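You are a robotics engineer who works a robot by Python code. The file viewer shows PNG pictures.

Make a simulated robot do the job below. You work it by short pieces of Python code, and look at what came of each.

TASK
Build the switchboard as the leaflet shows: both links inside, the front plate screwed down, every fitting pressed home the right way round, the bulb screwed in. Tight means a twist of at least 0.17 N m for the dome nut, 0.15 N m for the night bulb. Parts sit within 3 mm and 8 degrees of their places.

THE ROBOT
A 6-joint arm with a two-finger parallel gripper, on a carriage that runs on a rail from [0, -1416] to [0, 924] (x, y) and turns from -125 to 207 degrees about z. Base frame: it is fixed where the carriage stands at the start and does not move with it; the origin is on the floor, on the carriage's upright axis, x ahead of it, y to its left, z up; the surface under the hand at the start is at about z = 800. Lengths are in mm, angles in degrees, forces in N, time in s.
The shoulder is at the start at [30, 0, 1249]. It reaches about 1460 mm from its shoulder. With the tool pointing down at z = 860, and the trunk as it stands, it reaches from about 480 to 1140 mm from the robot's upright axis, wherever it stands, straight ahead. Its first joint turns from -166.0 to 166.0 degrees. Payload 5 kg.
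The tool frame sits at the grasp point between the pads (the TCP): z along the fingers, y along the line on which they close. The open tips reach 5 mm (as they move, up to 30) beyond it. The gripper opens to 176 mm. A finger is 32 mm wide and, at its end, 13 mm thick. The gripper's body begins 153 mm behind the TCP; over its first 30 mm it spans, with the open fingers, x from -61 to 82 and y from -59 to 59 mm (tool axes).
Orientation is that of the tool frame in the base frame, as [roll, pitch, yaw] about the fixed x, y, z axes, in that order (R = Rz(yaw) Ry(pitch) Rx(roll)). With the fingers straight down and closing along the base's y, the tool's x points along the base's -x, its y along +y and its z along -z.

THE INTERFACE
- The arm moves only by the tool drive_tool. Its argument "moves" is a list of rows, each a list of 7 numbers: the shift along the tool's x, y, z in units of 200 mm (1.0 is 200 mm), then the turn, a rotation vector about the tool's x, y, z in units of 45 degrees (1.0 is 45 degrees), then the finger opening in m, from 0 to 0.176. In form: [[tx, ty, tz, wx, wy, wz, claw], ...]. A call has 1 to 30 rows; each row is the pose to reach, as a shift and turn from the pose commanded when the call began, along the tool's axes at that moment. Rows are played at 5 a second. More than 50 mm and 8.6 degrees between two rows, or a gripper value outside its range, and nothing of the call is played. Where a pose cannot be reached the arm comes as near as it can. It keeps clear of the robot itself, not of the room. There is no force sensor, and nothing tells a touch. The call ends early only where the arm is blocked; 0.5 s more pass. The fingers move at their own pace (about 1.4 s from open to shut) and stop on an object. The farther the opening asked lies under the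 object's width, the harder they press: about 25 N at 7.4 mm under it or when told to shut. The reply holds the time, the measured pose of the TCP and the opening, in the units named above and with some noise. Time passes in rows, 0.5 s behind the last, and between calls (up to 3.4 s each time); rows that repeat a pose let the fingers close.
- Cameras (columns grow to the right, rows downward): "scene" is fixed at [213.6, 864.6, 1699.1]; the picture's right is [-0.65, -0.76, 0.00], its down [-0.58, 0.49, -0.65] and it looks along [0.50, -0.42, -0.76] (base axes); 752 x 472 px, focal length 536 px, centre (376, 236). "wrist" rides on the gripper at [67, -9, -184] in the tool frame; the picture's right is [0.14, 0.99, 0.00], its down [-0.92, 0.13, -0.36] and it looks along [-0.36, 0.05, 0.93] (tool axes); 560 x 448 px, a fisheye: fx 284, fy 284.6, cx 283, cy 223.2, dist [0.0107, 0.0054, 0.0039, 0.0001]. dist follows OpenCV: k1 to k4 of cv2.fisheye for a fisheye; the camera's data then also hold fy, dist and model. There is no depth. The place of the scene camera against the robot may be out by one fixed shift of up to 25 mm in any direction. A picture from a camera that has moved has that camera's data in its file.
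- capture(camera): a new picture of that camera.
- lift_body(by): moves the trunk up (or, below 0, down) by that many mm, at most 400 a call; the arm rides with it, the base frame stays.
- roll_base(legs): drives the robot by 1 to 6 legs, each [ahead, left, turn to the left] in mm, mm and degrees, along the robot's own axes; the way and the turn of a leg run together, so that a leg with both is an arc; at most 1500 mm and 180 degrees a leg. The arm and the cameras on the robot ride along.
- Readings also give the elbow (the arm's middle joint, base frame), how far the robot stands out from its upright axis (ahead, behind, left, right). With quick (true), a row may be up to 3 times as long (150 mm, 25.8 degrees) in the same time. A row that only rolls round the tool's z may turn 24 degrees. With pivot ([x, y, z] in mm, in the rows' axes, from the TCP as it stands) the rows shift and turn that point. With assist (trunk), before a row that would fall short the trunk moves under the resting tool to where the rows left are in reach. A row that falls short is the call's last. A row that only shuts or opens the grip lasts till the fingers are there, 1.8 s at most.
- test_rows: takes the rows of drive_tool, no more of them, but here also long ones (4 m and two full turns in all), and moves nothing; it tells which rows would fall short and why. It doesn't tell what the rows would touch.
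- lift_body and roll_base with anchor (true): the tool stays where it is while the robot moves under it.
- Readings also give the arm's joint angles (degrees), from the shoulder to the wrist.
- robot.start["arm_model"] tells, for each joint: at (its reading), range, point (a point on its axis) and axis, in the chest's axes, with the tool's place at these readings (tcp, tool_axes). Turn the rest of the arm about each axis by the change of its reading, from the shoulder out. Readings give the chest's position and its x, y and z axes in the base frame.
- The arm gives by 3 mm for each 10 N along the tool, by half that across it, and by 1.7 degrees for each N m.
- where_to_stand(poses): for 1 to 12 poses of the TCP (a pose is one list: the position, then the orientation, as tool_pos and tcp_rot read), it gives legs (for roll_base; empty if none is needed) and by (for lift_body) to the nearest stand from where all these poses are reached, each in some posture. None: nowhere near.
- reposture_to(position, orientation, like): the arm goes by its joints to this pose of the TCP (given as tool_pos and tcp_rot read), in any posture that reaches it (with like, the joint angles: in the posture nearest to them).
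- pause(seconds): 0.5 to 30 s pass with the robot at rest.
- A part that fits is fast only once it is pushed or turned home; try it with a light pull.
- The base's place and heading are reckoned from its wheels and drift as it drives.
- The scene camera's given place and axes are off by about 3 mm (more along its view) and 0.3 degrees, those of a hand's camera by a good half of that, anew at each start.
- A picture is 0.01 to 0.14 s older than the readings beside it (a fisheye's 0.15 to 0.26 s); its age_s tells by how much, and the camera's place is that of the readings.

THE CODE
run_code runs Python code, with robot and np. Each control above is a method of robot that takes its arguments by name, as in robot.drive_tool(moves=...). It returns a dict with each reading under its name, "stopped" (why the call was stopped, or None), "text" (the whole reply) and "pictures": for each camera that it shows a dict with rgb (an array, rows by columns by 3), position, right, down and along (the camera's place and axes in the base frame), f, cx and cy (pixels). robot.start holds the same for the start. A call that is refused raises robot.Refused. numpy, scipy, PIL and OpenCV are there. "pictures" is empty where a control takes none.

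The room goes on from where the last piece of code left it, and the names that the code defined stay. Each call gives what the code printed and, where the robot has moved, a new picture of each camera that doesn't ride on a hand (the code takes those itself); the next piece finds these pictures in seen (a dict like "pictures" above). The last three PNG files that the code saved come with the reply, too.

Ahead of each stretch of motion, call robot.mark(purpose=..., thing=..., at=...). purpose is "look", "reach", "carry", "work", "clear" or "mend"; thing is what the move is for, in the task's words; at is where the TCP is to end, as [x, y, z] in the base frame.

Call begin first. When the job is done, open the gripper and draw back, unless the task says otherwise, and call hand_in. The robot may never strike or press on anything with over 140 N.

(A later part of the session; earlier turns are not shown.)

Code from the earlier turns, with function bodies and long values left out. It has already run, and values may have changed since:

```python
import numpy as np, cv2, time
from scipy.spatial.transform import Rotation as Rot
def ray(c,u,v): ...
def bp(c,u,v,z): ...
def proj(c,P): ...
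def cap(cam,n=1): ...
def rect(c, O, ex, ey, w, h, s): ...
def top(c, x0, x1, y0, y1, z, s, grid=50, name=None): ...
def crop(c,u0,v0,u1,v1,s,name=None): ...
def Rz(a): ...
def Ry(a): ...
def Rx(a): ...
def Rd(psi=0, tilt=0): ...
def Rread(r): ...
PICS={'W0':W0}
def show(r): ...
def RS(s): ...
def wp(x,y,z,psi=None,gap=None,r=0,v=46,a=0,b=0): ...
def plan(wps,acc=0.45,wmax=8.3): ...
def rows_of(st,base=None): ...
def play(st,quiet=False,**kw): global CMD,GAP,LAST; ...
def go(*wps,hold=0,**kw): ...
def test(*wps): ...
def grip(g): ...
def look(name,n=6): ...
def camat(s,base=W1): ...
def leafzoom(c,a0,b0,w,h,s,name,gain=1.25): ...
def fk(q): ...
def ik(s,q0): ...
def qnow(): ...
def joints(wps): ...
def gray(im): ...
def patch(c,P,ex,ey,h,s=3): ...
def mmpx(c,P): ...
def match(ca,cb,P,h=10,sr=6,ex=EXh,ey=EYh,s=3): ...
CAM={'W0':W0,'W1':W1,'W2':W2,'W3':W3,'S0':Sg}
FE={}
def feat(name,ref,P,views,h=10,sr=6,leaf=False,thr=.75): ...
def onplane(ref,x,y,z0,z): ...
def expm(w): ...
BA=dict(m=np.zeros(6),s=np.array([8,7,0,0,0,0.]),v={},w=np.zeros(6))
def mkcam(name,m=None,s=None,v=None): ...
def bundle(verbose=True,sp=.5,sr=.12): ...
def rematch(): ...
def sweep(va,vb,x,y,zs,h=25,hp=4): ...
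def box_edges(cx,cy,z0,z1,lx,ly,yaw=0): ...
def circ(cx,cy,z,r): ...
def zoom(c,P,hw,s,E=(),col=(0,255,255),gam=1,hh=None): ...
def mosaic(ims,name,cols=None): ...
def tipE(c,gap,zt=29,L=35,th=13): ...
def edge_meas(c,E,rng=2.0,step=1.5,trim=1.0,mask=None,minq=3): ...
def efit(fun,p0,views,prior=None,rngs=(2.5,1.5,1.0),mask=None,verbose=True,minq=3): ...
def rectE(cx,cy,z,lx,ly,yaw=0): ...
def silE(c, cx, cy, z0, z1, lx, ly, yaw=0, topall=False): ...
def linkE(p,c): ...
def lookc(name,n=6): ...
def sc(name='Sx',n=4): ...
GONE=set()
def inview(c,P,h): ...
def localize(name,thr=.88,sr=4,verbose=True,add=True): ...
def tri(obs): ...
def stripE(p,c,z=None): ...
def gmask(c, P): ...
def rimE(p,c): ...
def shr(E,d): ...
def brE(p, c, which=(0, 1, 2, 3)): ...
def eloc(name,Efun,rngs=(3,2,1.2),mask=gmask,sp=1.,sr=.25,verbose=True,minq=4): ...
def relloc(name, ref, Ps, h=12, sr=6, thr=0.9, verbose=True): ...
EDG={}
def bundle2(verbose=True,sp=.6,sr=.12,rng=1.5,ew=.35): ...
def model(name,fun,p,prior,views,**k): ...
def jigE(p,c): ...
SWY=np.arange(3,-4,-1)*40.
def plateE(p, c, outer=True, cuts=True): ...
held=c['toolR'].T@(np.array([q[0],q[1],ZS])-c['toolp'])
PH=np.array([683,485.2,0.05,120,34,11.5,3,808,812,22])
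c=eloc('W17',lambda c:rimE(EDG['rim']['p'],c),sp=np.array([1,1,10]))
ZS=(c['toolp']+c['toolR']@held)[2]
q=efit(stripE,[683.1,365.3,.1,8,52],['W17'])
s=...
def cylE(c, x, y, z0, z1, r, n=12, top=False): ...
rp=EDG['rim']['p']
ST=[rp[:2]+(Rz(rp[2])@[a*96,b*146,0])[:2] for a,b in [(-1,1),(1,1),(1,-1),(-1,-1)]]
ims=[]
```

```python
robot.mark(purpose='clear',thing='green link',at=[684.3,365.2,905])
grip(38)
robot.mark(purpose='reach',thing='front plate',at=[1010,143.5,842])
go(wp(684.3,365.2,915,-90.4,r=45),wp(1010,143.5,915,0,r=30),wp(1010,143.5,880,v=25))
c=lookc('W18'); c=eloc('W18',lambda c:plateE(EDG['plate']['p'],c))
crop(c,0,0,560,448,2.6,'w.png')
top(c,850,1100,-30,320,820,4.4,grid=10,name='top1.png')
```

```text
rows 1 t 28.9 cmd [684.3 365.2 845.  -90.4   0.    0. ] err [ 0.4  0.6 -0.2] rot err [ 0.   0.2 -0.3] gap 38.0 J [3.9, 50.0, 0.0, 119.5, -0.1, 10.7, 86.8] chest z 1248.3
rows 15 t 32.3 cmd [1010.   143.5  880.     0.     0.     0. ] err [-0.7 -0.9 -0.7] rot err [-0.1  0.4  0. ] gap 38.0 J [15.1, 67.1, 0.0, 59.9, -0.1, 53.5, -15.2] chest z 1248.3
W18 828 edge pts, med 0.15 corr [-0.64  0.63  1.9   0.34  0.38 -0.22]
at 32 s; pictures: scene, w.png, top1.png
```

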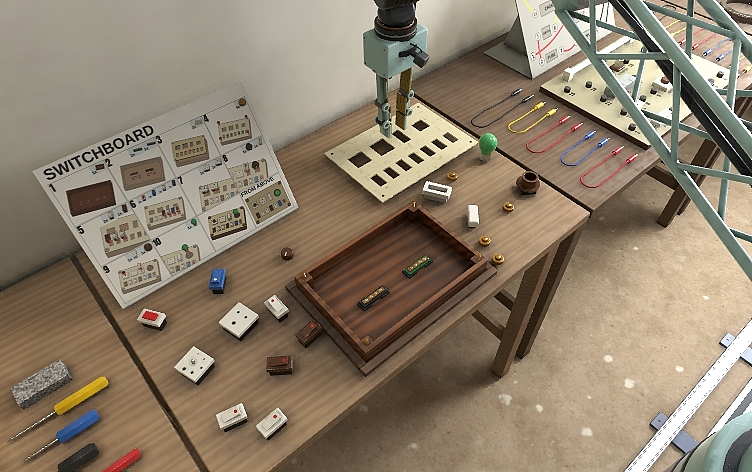

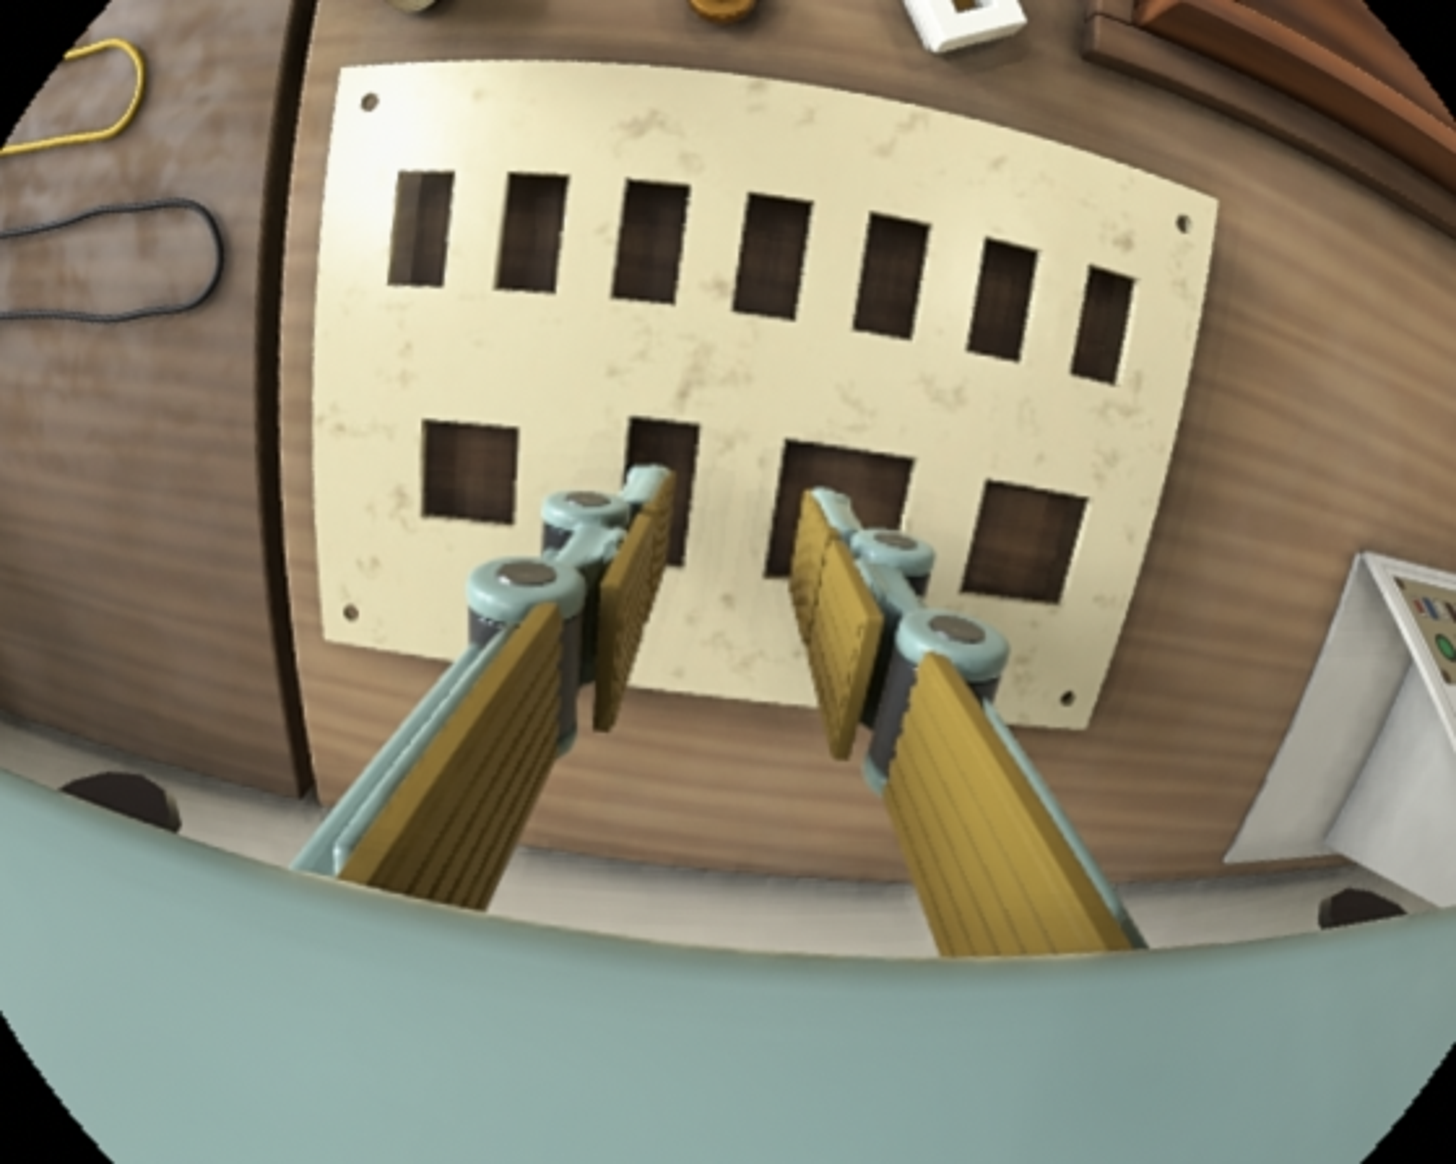

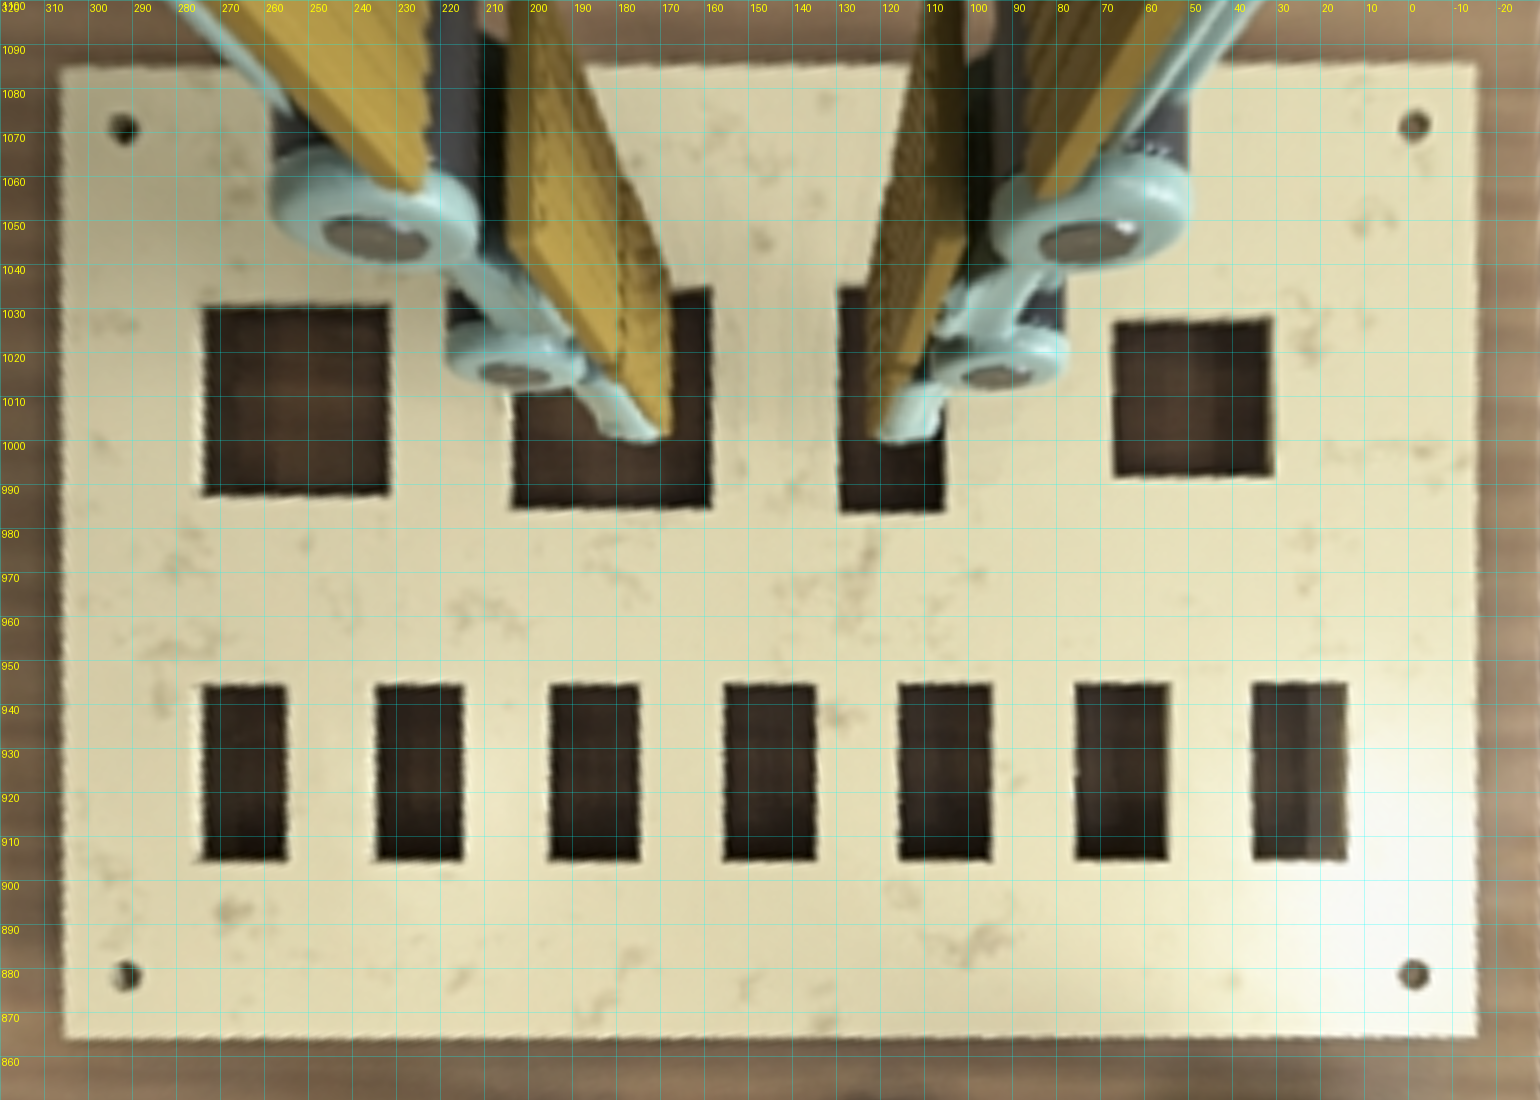

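```python
def holeE(c,cx,cy,z0,z1,lx,ly,yaw=0,Rm=None):
    # what bounds the dark of a through hole, as camera c sees it
    Rm=Rz(yaw); C=[np.array([cx,cy,0])+Rm@np.array([a*lx/2,b*ly/2,0]) for a,b in [(1,1),(1,-1),(-1,-1),(-1,1)]]
    N=[Rm@np.array(n) for n in [(1,0,0),(0,-1,0),(-1,0,0),(0,1,0)]]; E=[]
    for i in range(4):
        z=z0 if (c['position']-C[i])@N[i]<0 else z1
        E.append((C[i]+[0,0,z],C[(i+1)%4]+[0,0,z]))
    return shr(E,1.5)
def plateE2(p,c,skip=()):
    Rm=Rz(p[2]); t=p[22]; E=silE(c,p[0],p[1],p[3]-t,p[3],p[4],p[5],p[2])
    H=[(p[6],y,p[7],p[8]) for y in SWY]+[(p[9],p[10+3*i],p[11+3*i],p[12+3*i]) for i in range(4)]
    for k,(x,y,a,b) in enumerate(H):
        if k in skip: continue
        q=Rm@np.array([x,y,0]); E+=holeE(c,p[0]+q[0],p[1]+q[1],p[3]-t,p[3],a,b,p[2])
    return E
pp=np.r_[EDG['plate']['p'],3.]; pp[[7,8]]=[40,21.5]; pp[[11,12,14,15,17,18,20,21]]=[43,43,50,46,51,24,36,36]
pp=efit(plateE2,pp,['W18'],prior=[3,3,1,.01]+[2]*18+[2],mask=gmask)
model('plate',plateE2,pp,[3,3,1,2]+[2]*18+[1],['W1','S0','W0','W18','W13','W15'])
EDG['rim']['views']+=['W13','W15','W17','W18']
for k in list(FE):
    if k[:2] in('sw','up') or k.startswith('ph_'): GONE.add(k); FE.pop(k)
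for n in ['W12','W14']:
    for f in FE.values(): f['o'].pop(n,None)
bundle2(False,rng=2); bundle2(rng=1.2)
pp=EDG['plate']['p']; c=CAM['W18']; ims=[]
for a,b in [(1,1),(1,-1),(-1,1),(-1,-1)]:
    h=pp[:2]+(Rz(pp[2])@[a*96,b*146,0])[:2]; ims.append(zoom(c,[*h,pp[3]],12,24,circ(*h,pp[3],3.6)+circ(*h,pp[3]-pp[22],3.6)))
mosaic(ims,'m.png',2)
```

```text
fit [974.63 145.09   0.08 820.2  220.95 321.24 -50.43  40.69  21.09  35.05 108.04  44.78  43.88  36.02  50.82  46.08 -28.02  52.83  24.52 -96.67  36.55
  37.42   2.7 ] sd [0.04 0.01 0.01 0.01 0.08 0.05 0.05 0.04 0.04 0.07 0.05 0.17 0.11 0.05 0.15 0.1  0.05 0.18 0.09 0.07 0.13 0.13 0.1 ] [(1258, 0.11)]
mount [-1.36  0.68 -0.44  0.01  0.26 -0.18] sd [0.47 0.46 1.05 0.06 0.05 0.07]
scene [12.97 -1.99  1.88  0.38  0.17 -0.09] sd [1.53 1.44 1.97 0.05 0.09 0.08]
S0 16 rms 0.08  [('rim', 0.09), ('plate', 0.16)]
W0 2 rms 0.05 [ 0.72  0.02 -0.3   0.16 -0.14 -0.05] [('rim', 0.16)]
W1 7 rms 0.15 [ 0.36 -0.19 -0.14  0.02 -0.12 -0.1 ] [('rim', 0.19), ('plate', 0.31)]
W10 4 rms 0.02 [-0.2   0.71 -0.87  0.01  0.04  0.1 ] [('rim', 0.28)]
W13 4 rms 0.04 [-0.01 -0.23  0.46  0.06  0.16 -0.15] [('rim', 0.15), ('plate', 0.24)]
W15 0  [-0.5  -0.31 -0.18 -0.06  0.08  0.17] [('rim', 0.13), ('plate', 0.32)]
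W17 0  [-0.59 -0.09 -3.34  0.07  0.05 -0.14] [('rim', 0.12)]
W18 0  [-0.22  0.44  1.61  0.27  0.24 -0.  ] [('rim', 0.09), ('plate', 0.12)]
W2 15 rms 0.14 [-1.55 -0.6   0.31 -0.05  0.44  0.01] []
W3 18 rms 0.08 [ 1.15  0.45 -0.6  -0.21 -0.06 -0.13] [('rim', 0.13)]
W4 13 rms 0.05 [ 0.34 -0.2  -0.72 -0.02  0.11  0.08] [('rim', 0.11)]
W5 13 rms 0.05 [ 0.03 -0.35 -0.96  0.1  -0.05  0.08] [('rim', 0.1)]
W6 4 rms 0.02 [-0.29 -0.11  0.59 -0.01 -0.01  0.14] [('rim', 0.26)]
rim [695.13 424.95   0.1  845.35 219.44 319.98   9.55]
plate [975.23 144.79   0.25 820.33 220.74 320.53 -50.39  40.45  21.14  34.71 107.66  44.4   43.31  35.95  50.47  45.86 -27.84  52.39  24.46 -96.24  36.18
  37.06   1.81]
at 32 s; pictures: m.png
```

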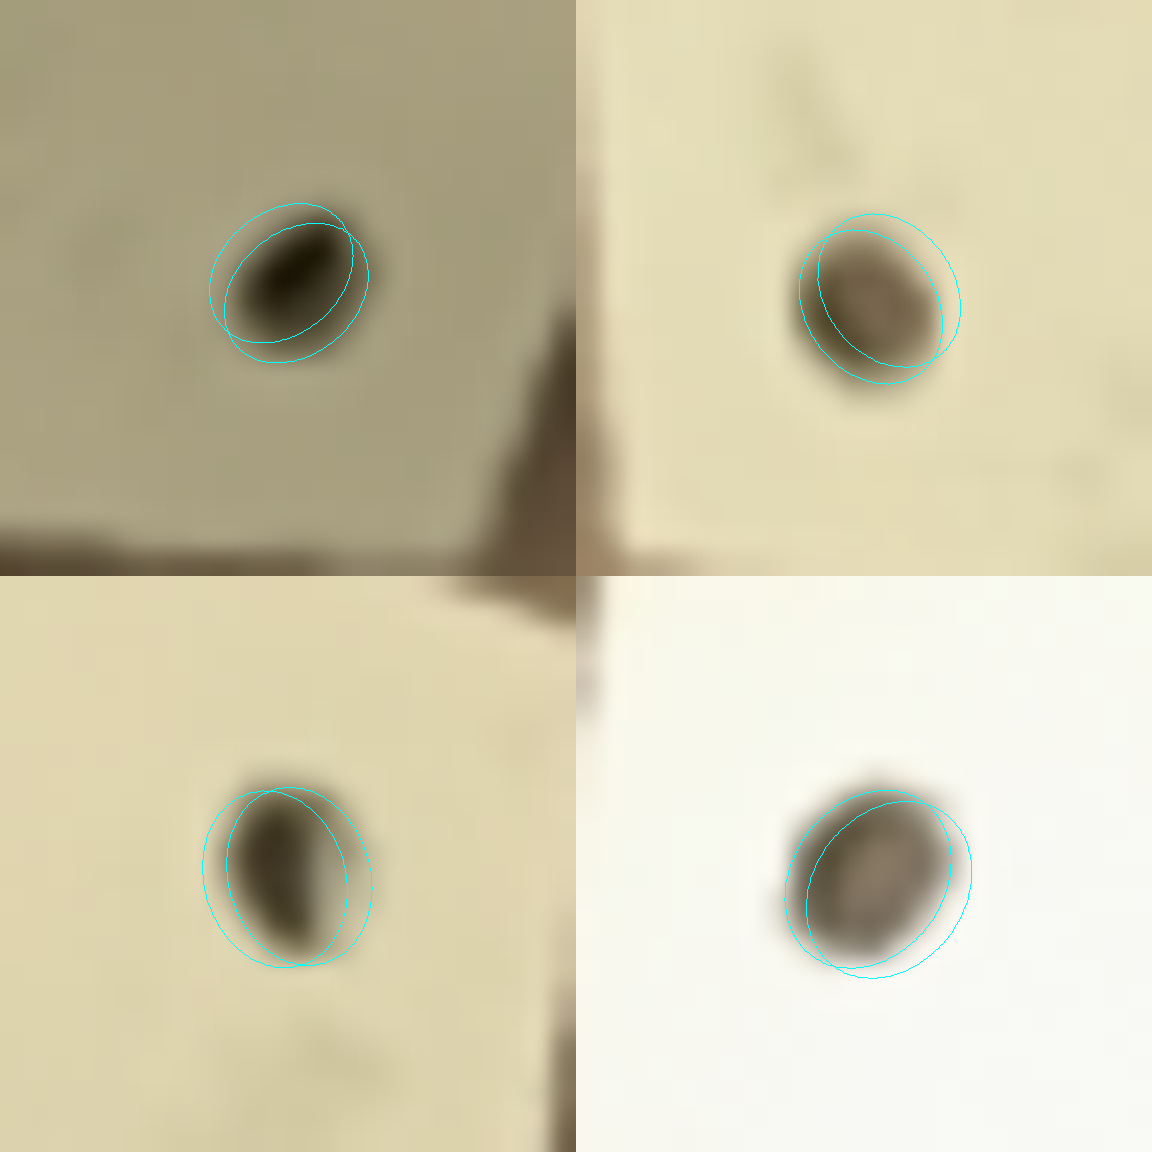

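```python
go(wp(1005.3,143.1,841,0.1,v=15)); grip(19)
c=lookc('W19'); c=eloc('W19',lambda c:plateE2(EDG['plate']['p'],c))
crop(c,0,0,560,448,2.6,'w.png')
s=sc(); zoom(s,[1005,143,830],40,12).save('m.png')
```

```text
rows 4 t 33.4 cmd [1005.3  143.1  841.     0.1    0.     0. ] err [-1.7 -0.7 -0.5] rot err [ 0.   0.3 -0.2] gap 38.0 J [15.3, 68.9, 0.0, 60.8, -0.2, 50.5, -15.2] chest z 1248.3
rows 1 t 34.2 cmd [1005.3  143.1  841.     0.1    0.     0. ] err [-1.7 -0.7  0. ] rot err [-0.1  0.2 -0.2] gap 28.1 J [15.3, 68.9, 0.0, 60.9, -0.2, 50.4, -15.2] chest z 1248.3
W19 1030 edge pts, med 0.12 corr [-0.76  0.79 -0.03 -0.06  0.13  0.08]
at 34 s; pictures: scene, w.png, m.png
```

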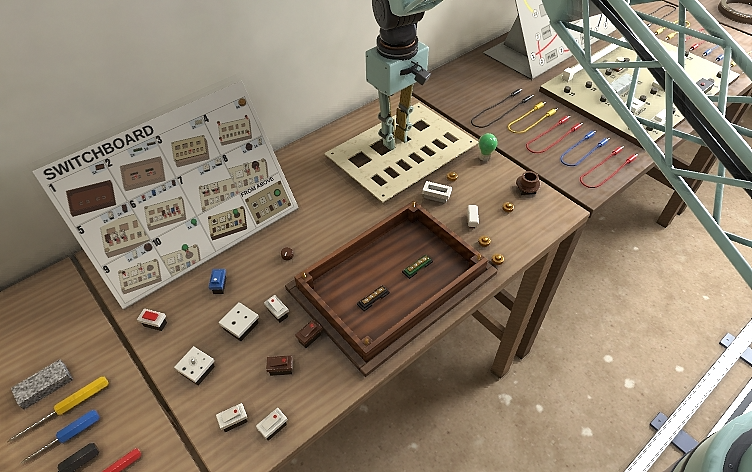

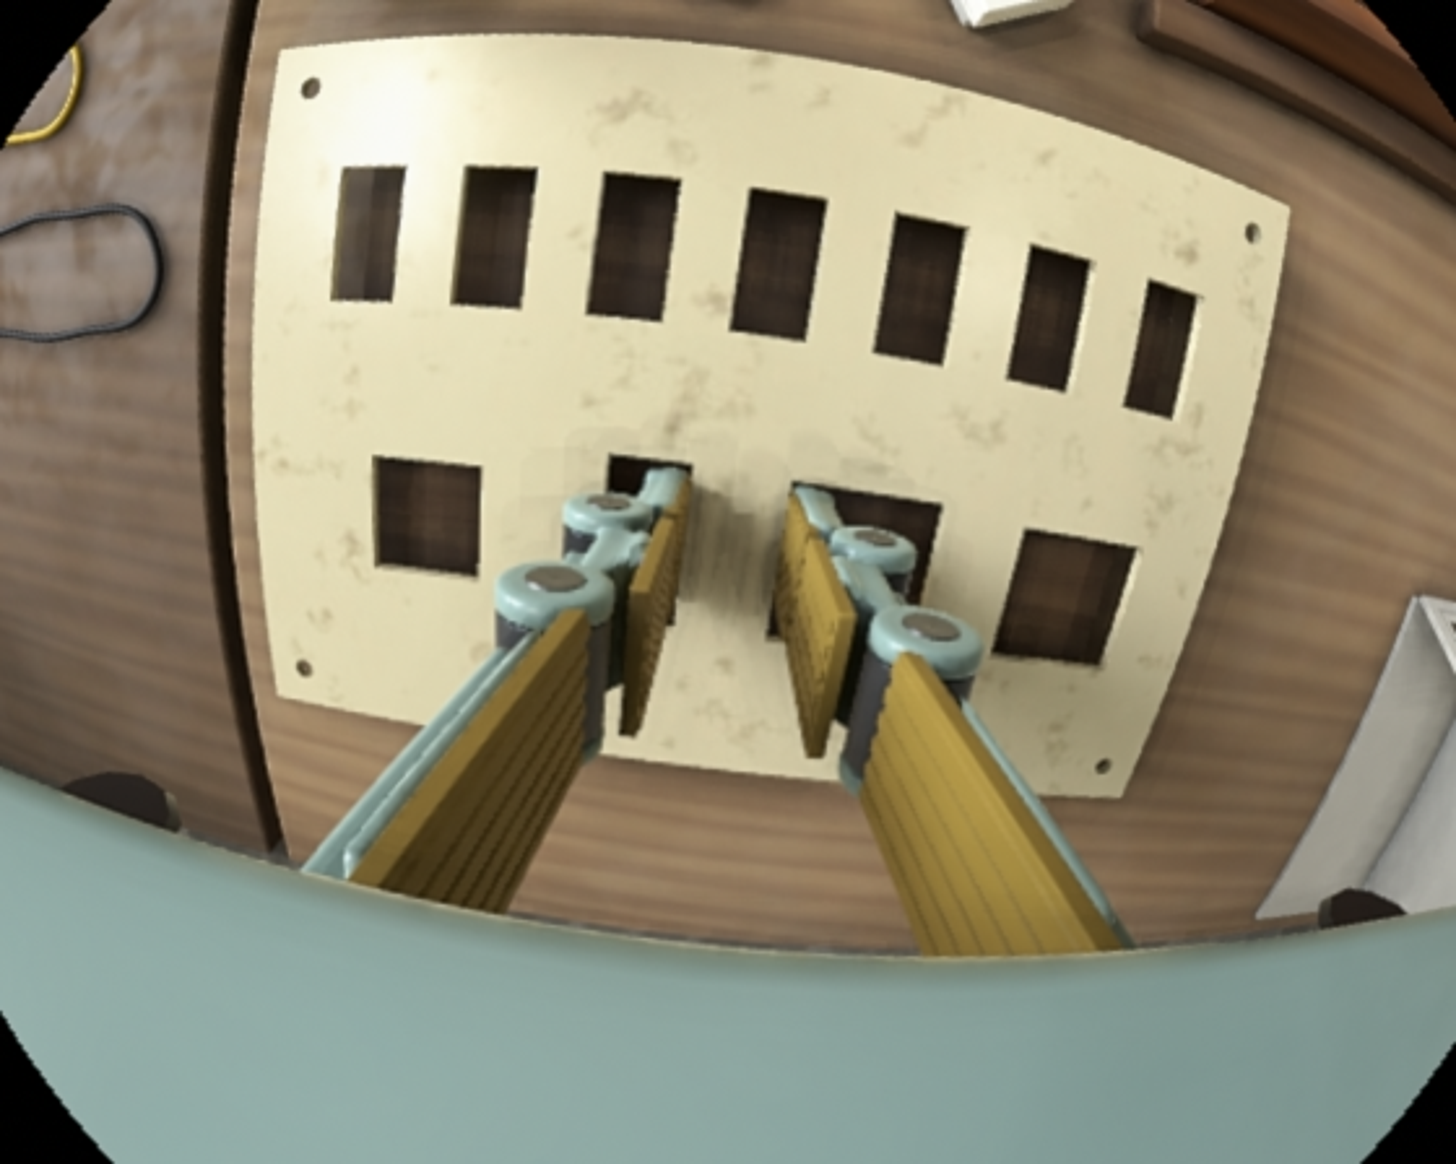

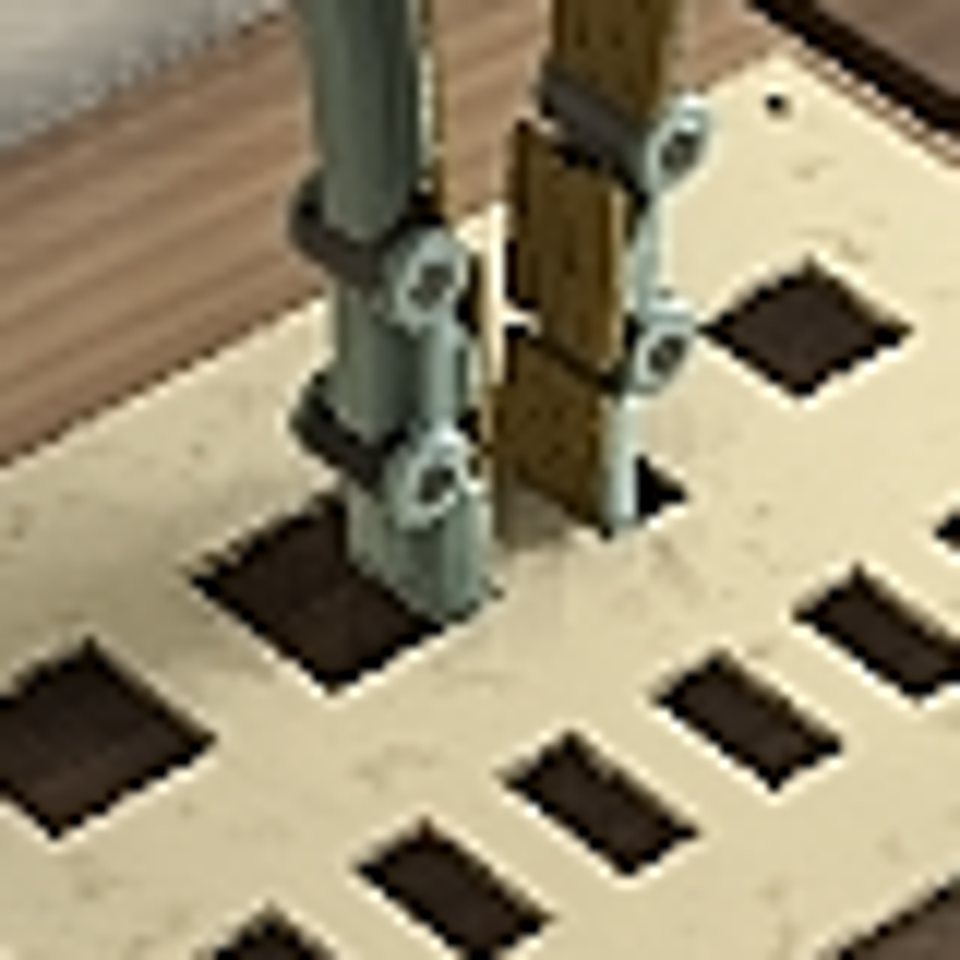

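```python
PP=EDG['plate']['p'].copy()
def plateLocal(c,T,skip=(),outer=True):
    # plate edges for a 6-dof pose T=(x,y,z,rx,ry,rz) of its top centre
    R=expm(T[3:6]); p=PP.copy(); p[:4]=0
    cl={'position':R.T@(c['position']-T[:3])}
    E=plateE2(p,cl,skip)
    if not outer: E=E[4:]
    return [(T[:3]+R@a,T[:3]+R@b) for a,b in E]
def platepose(name,T0,rngs=(4,2,1.2),**k): return efit(lambda T,c:plateLocal(c,T,**k),T0,[name],prior=[10,10,10,5,5,5],rngs=rngs,mask=gmask,minq=6)
T19=platepose('W19',[PP[0],PP[1],PP[3],0,0,PP[2]],rngs=(1.2,))
c=CAM['W19']; hp=c['toolR'].T@(T19[:3]-c['toolp']); hR=c['toolR'].T@expm(T19[3:])
def heldT(c): return np.r_[c['toolp']+c['toolR']@hp,np.degrees(Rot.from_matrix(c['toolR']@hR).as_rotvec())]
robot.mark(purpose='carry',thing='front plate',at=[724.5,424,871])
go(wp(1005.3,143.1,875,0.1,v=15))
c=lookc('W20'); print(heldT(c)); T=platepose('W20',heldT(c))
crop(c,0,0,560,448,2.6,'w.png')
```

```text
fit [975.23 144.79 820.34   0.    -0.     0.24] sd [0.01 0.02 0.02 0.01 0.02 0.01] [(1376, 0.12)]
rows 3 t 35.3 cmd [1005.3  143.1  875.     0.1    0.     0. ] err [-0.5 -0.8 -0.3] rot err [-0.  -0.  -0.1] gap 28.1 J [15.3, 66.6, 0.0, 62.0, -0.1, 51.4, -15.3] chest z 1248.3
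[976.  144.1 854.3   0.1  -0.1   0.2]
fit [976.02 144.08 854.43   0.06   0.04   0.16] sd [0.01 0.02 0.02 0.01 0.02 0.01] [(1374, 0.12)]
at 35 s; pictures: scene, w.png
```

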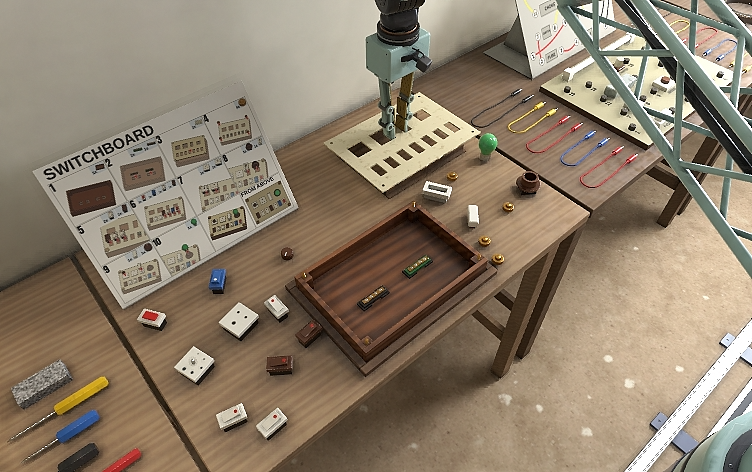

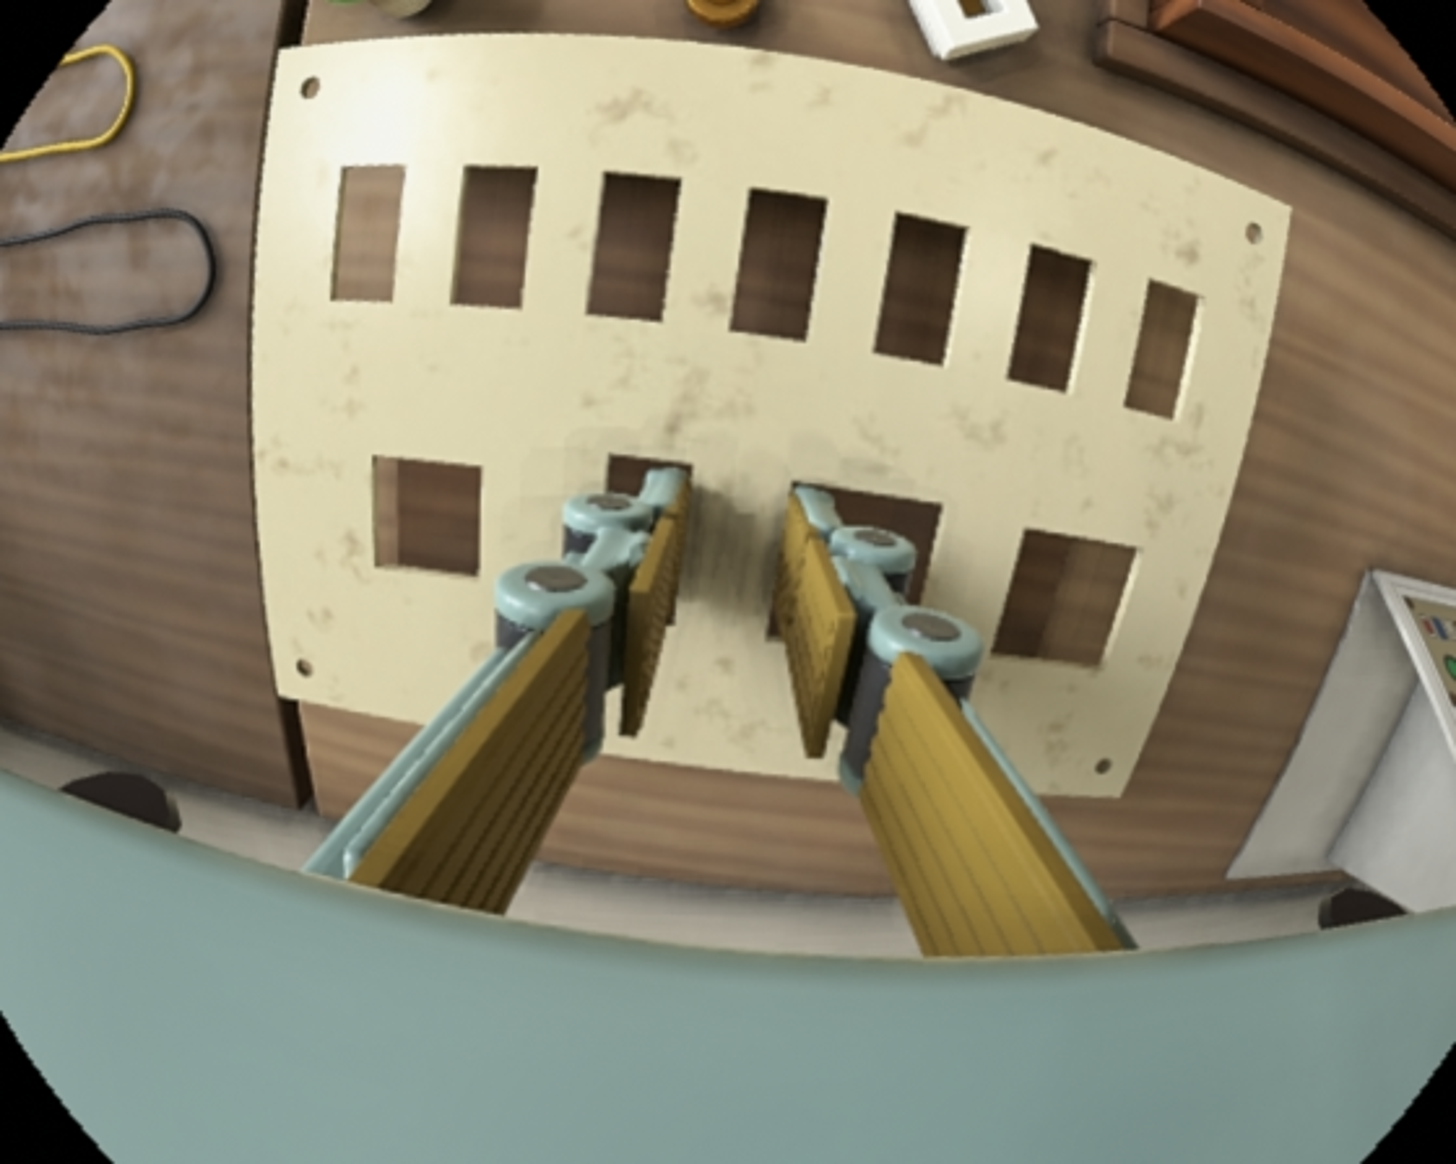

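```python
go(wp(1005.3,215,905,0.1,r=45,v=30),wp(724.4,424,905,0,r=18,v=38),wp(724.4,424,888.5,v=10),acc=.25)
c=lookc('W21'); print(heldT(c)); T=platepose('W21',heldT(c))
crop(c,0,0,560,448,2.6,'w.png')
s=sc('S21'); crop(s,270,170,520,390,6,'m.png')
```

```text
rows 15 t 38.7 cmd [724.4 424.  888.5   0.    0.    0. ] err [-0.7 -0.1 -0.3] rot err [ 0.   0.2 -0.1] gap 28.1 J [-1.2, 47.4, 0.0, 114.7, 0.0, 18.1, 1.2] chest z 1248.3
[695.1 425.  867.8   0.1  -0.1   0.1]
fit [695.15 425.04 867.97   0.07   0.01   0.06] sd [0.01 0.02 0.02 0.01 0.02 0.01] [(1371, 0.12)]
at 39 s; pictures: scene, w.png, m.png
```

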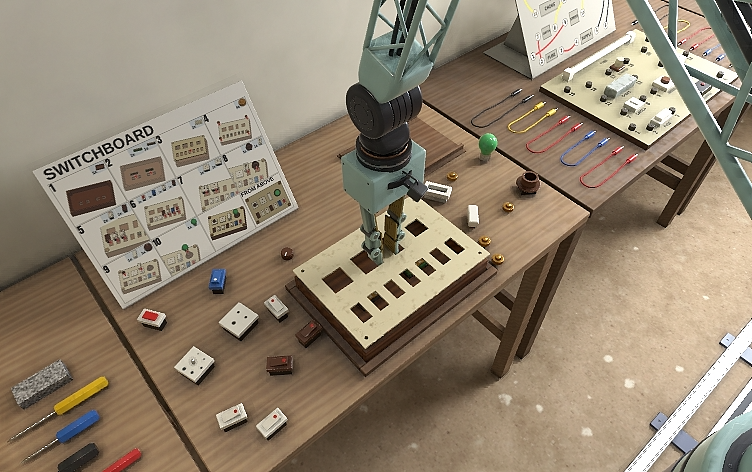

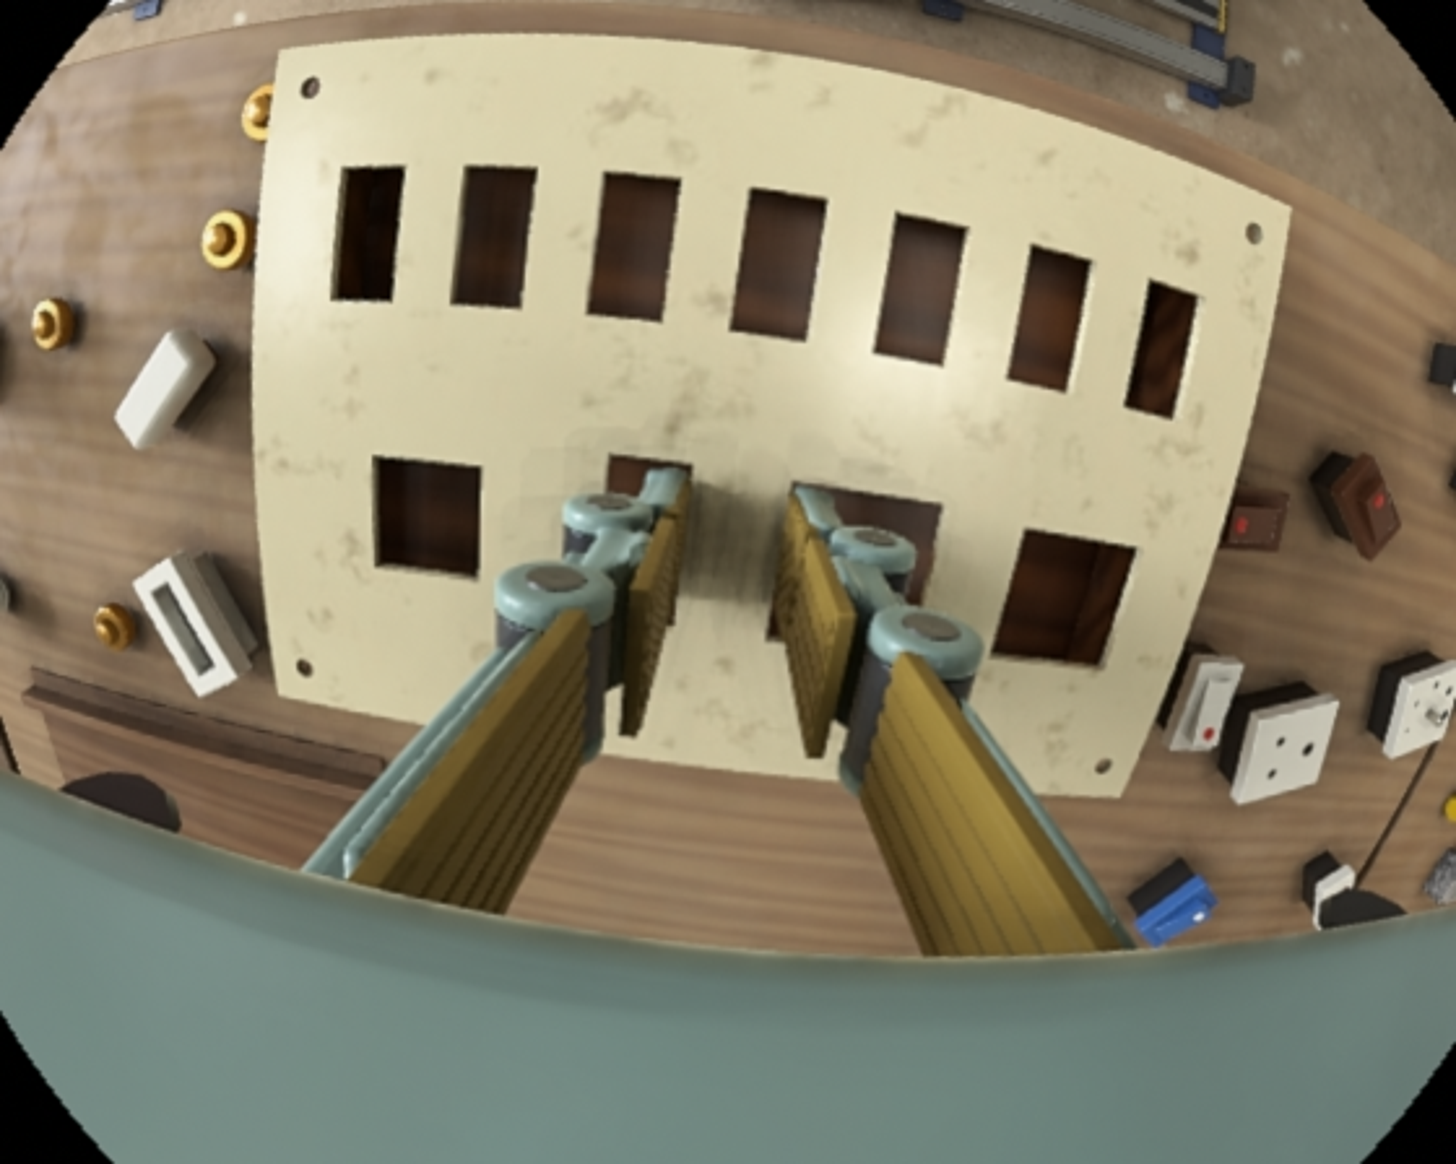

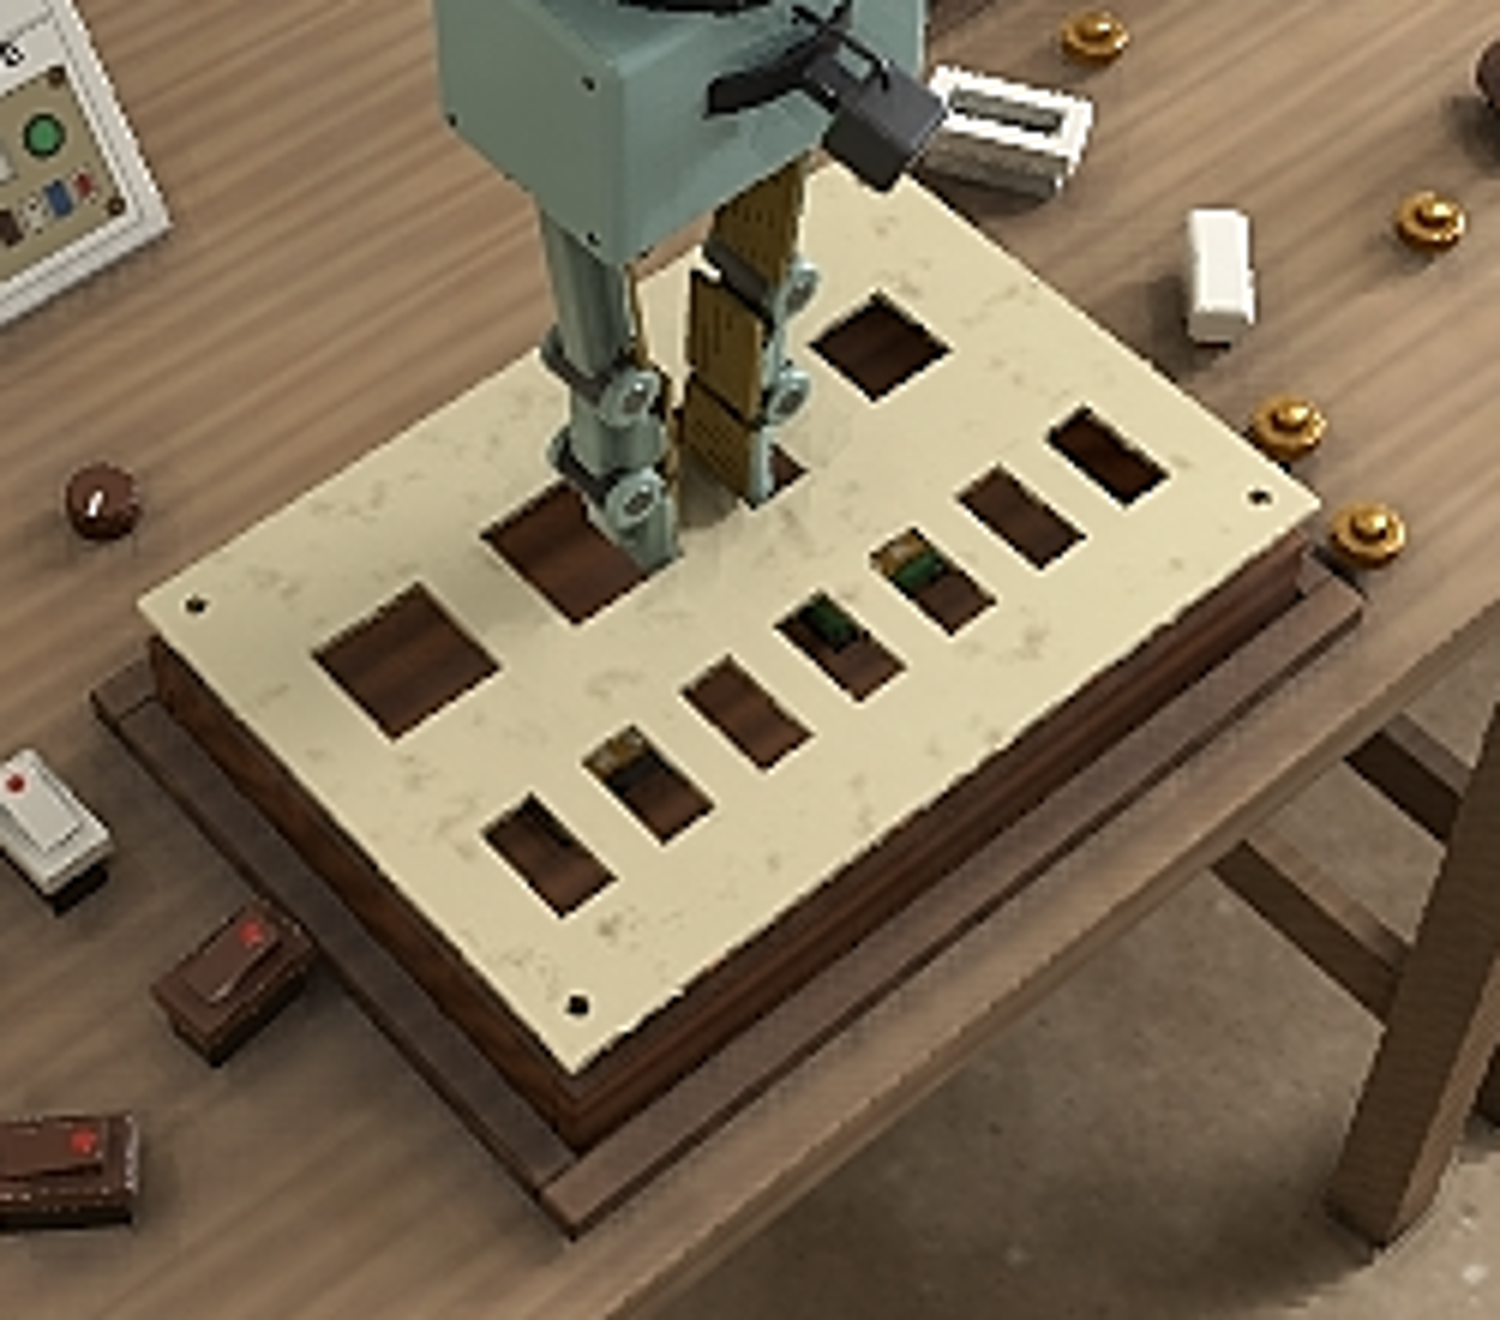

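```python
top(CAM['S0'],560,980,590,880,828,3.2,grid=20,name='top1.png')
mosaic([zoom('W21',[800,700,825],55,7),zoom('W21',[815,185,825],45,8.5),zoom('W21',[700,175,820],35,11),zoom('W6',[790,650,825],35,11)],'m.png',2)
mosaic([top(CAM[v],560,870,-40,260,830,2.5,grid=20) for v in ['W1','S0']],'top2.png')
```

```text
at 39 s; pictures: top1.png, m.png, top2.png
```

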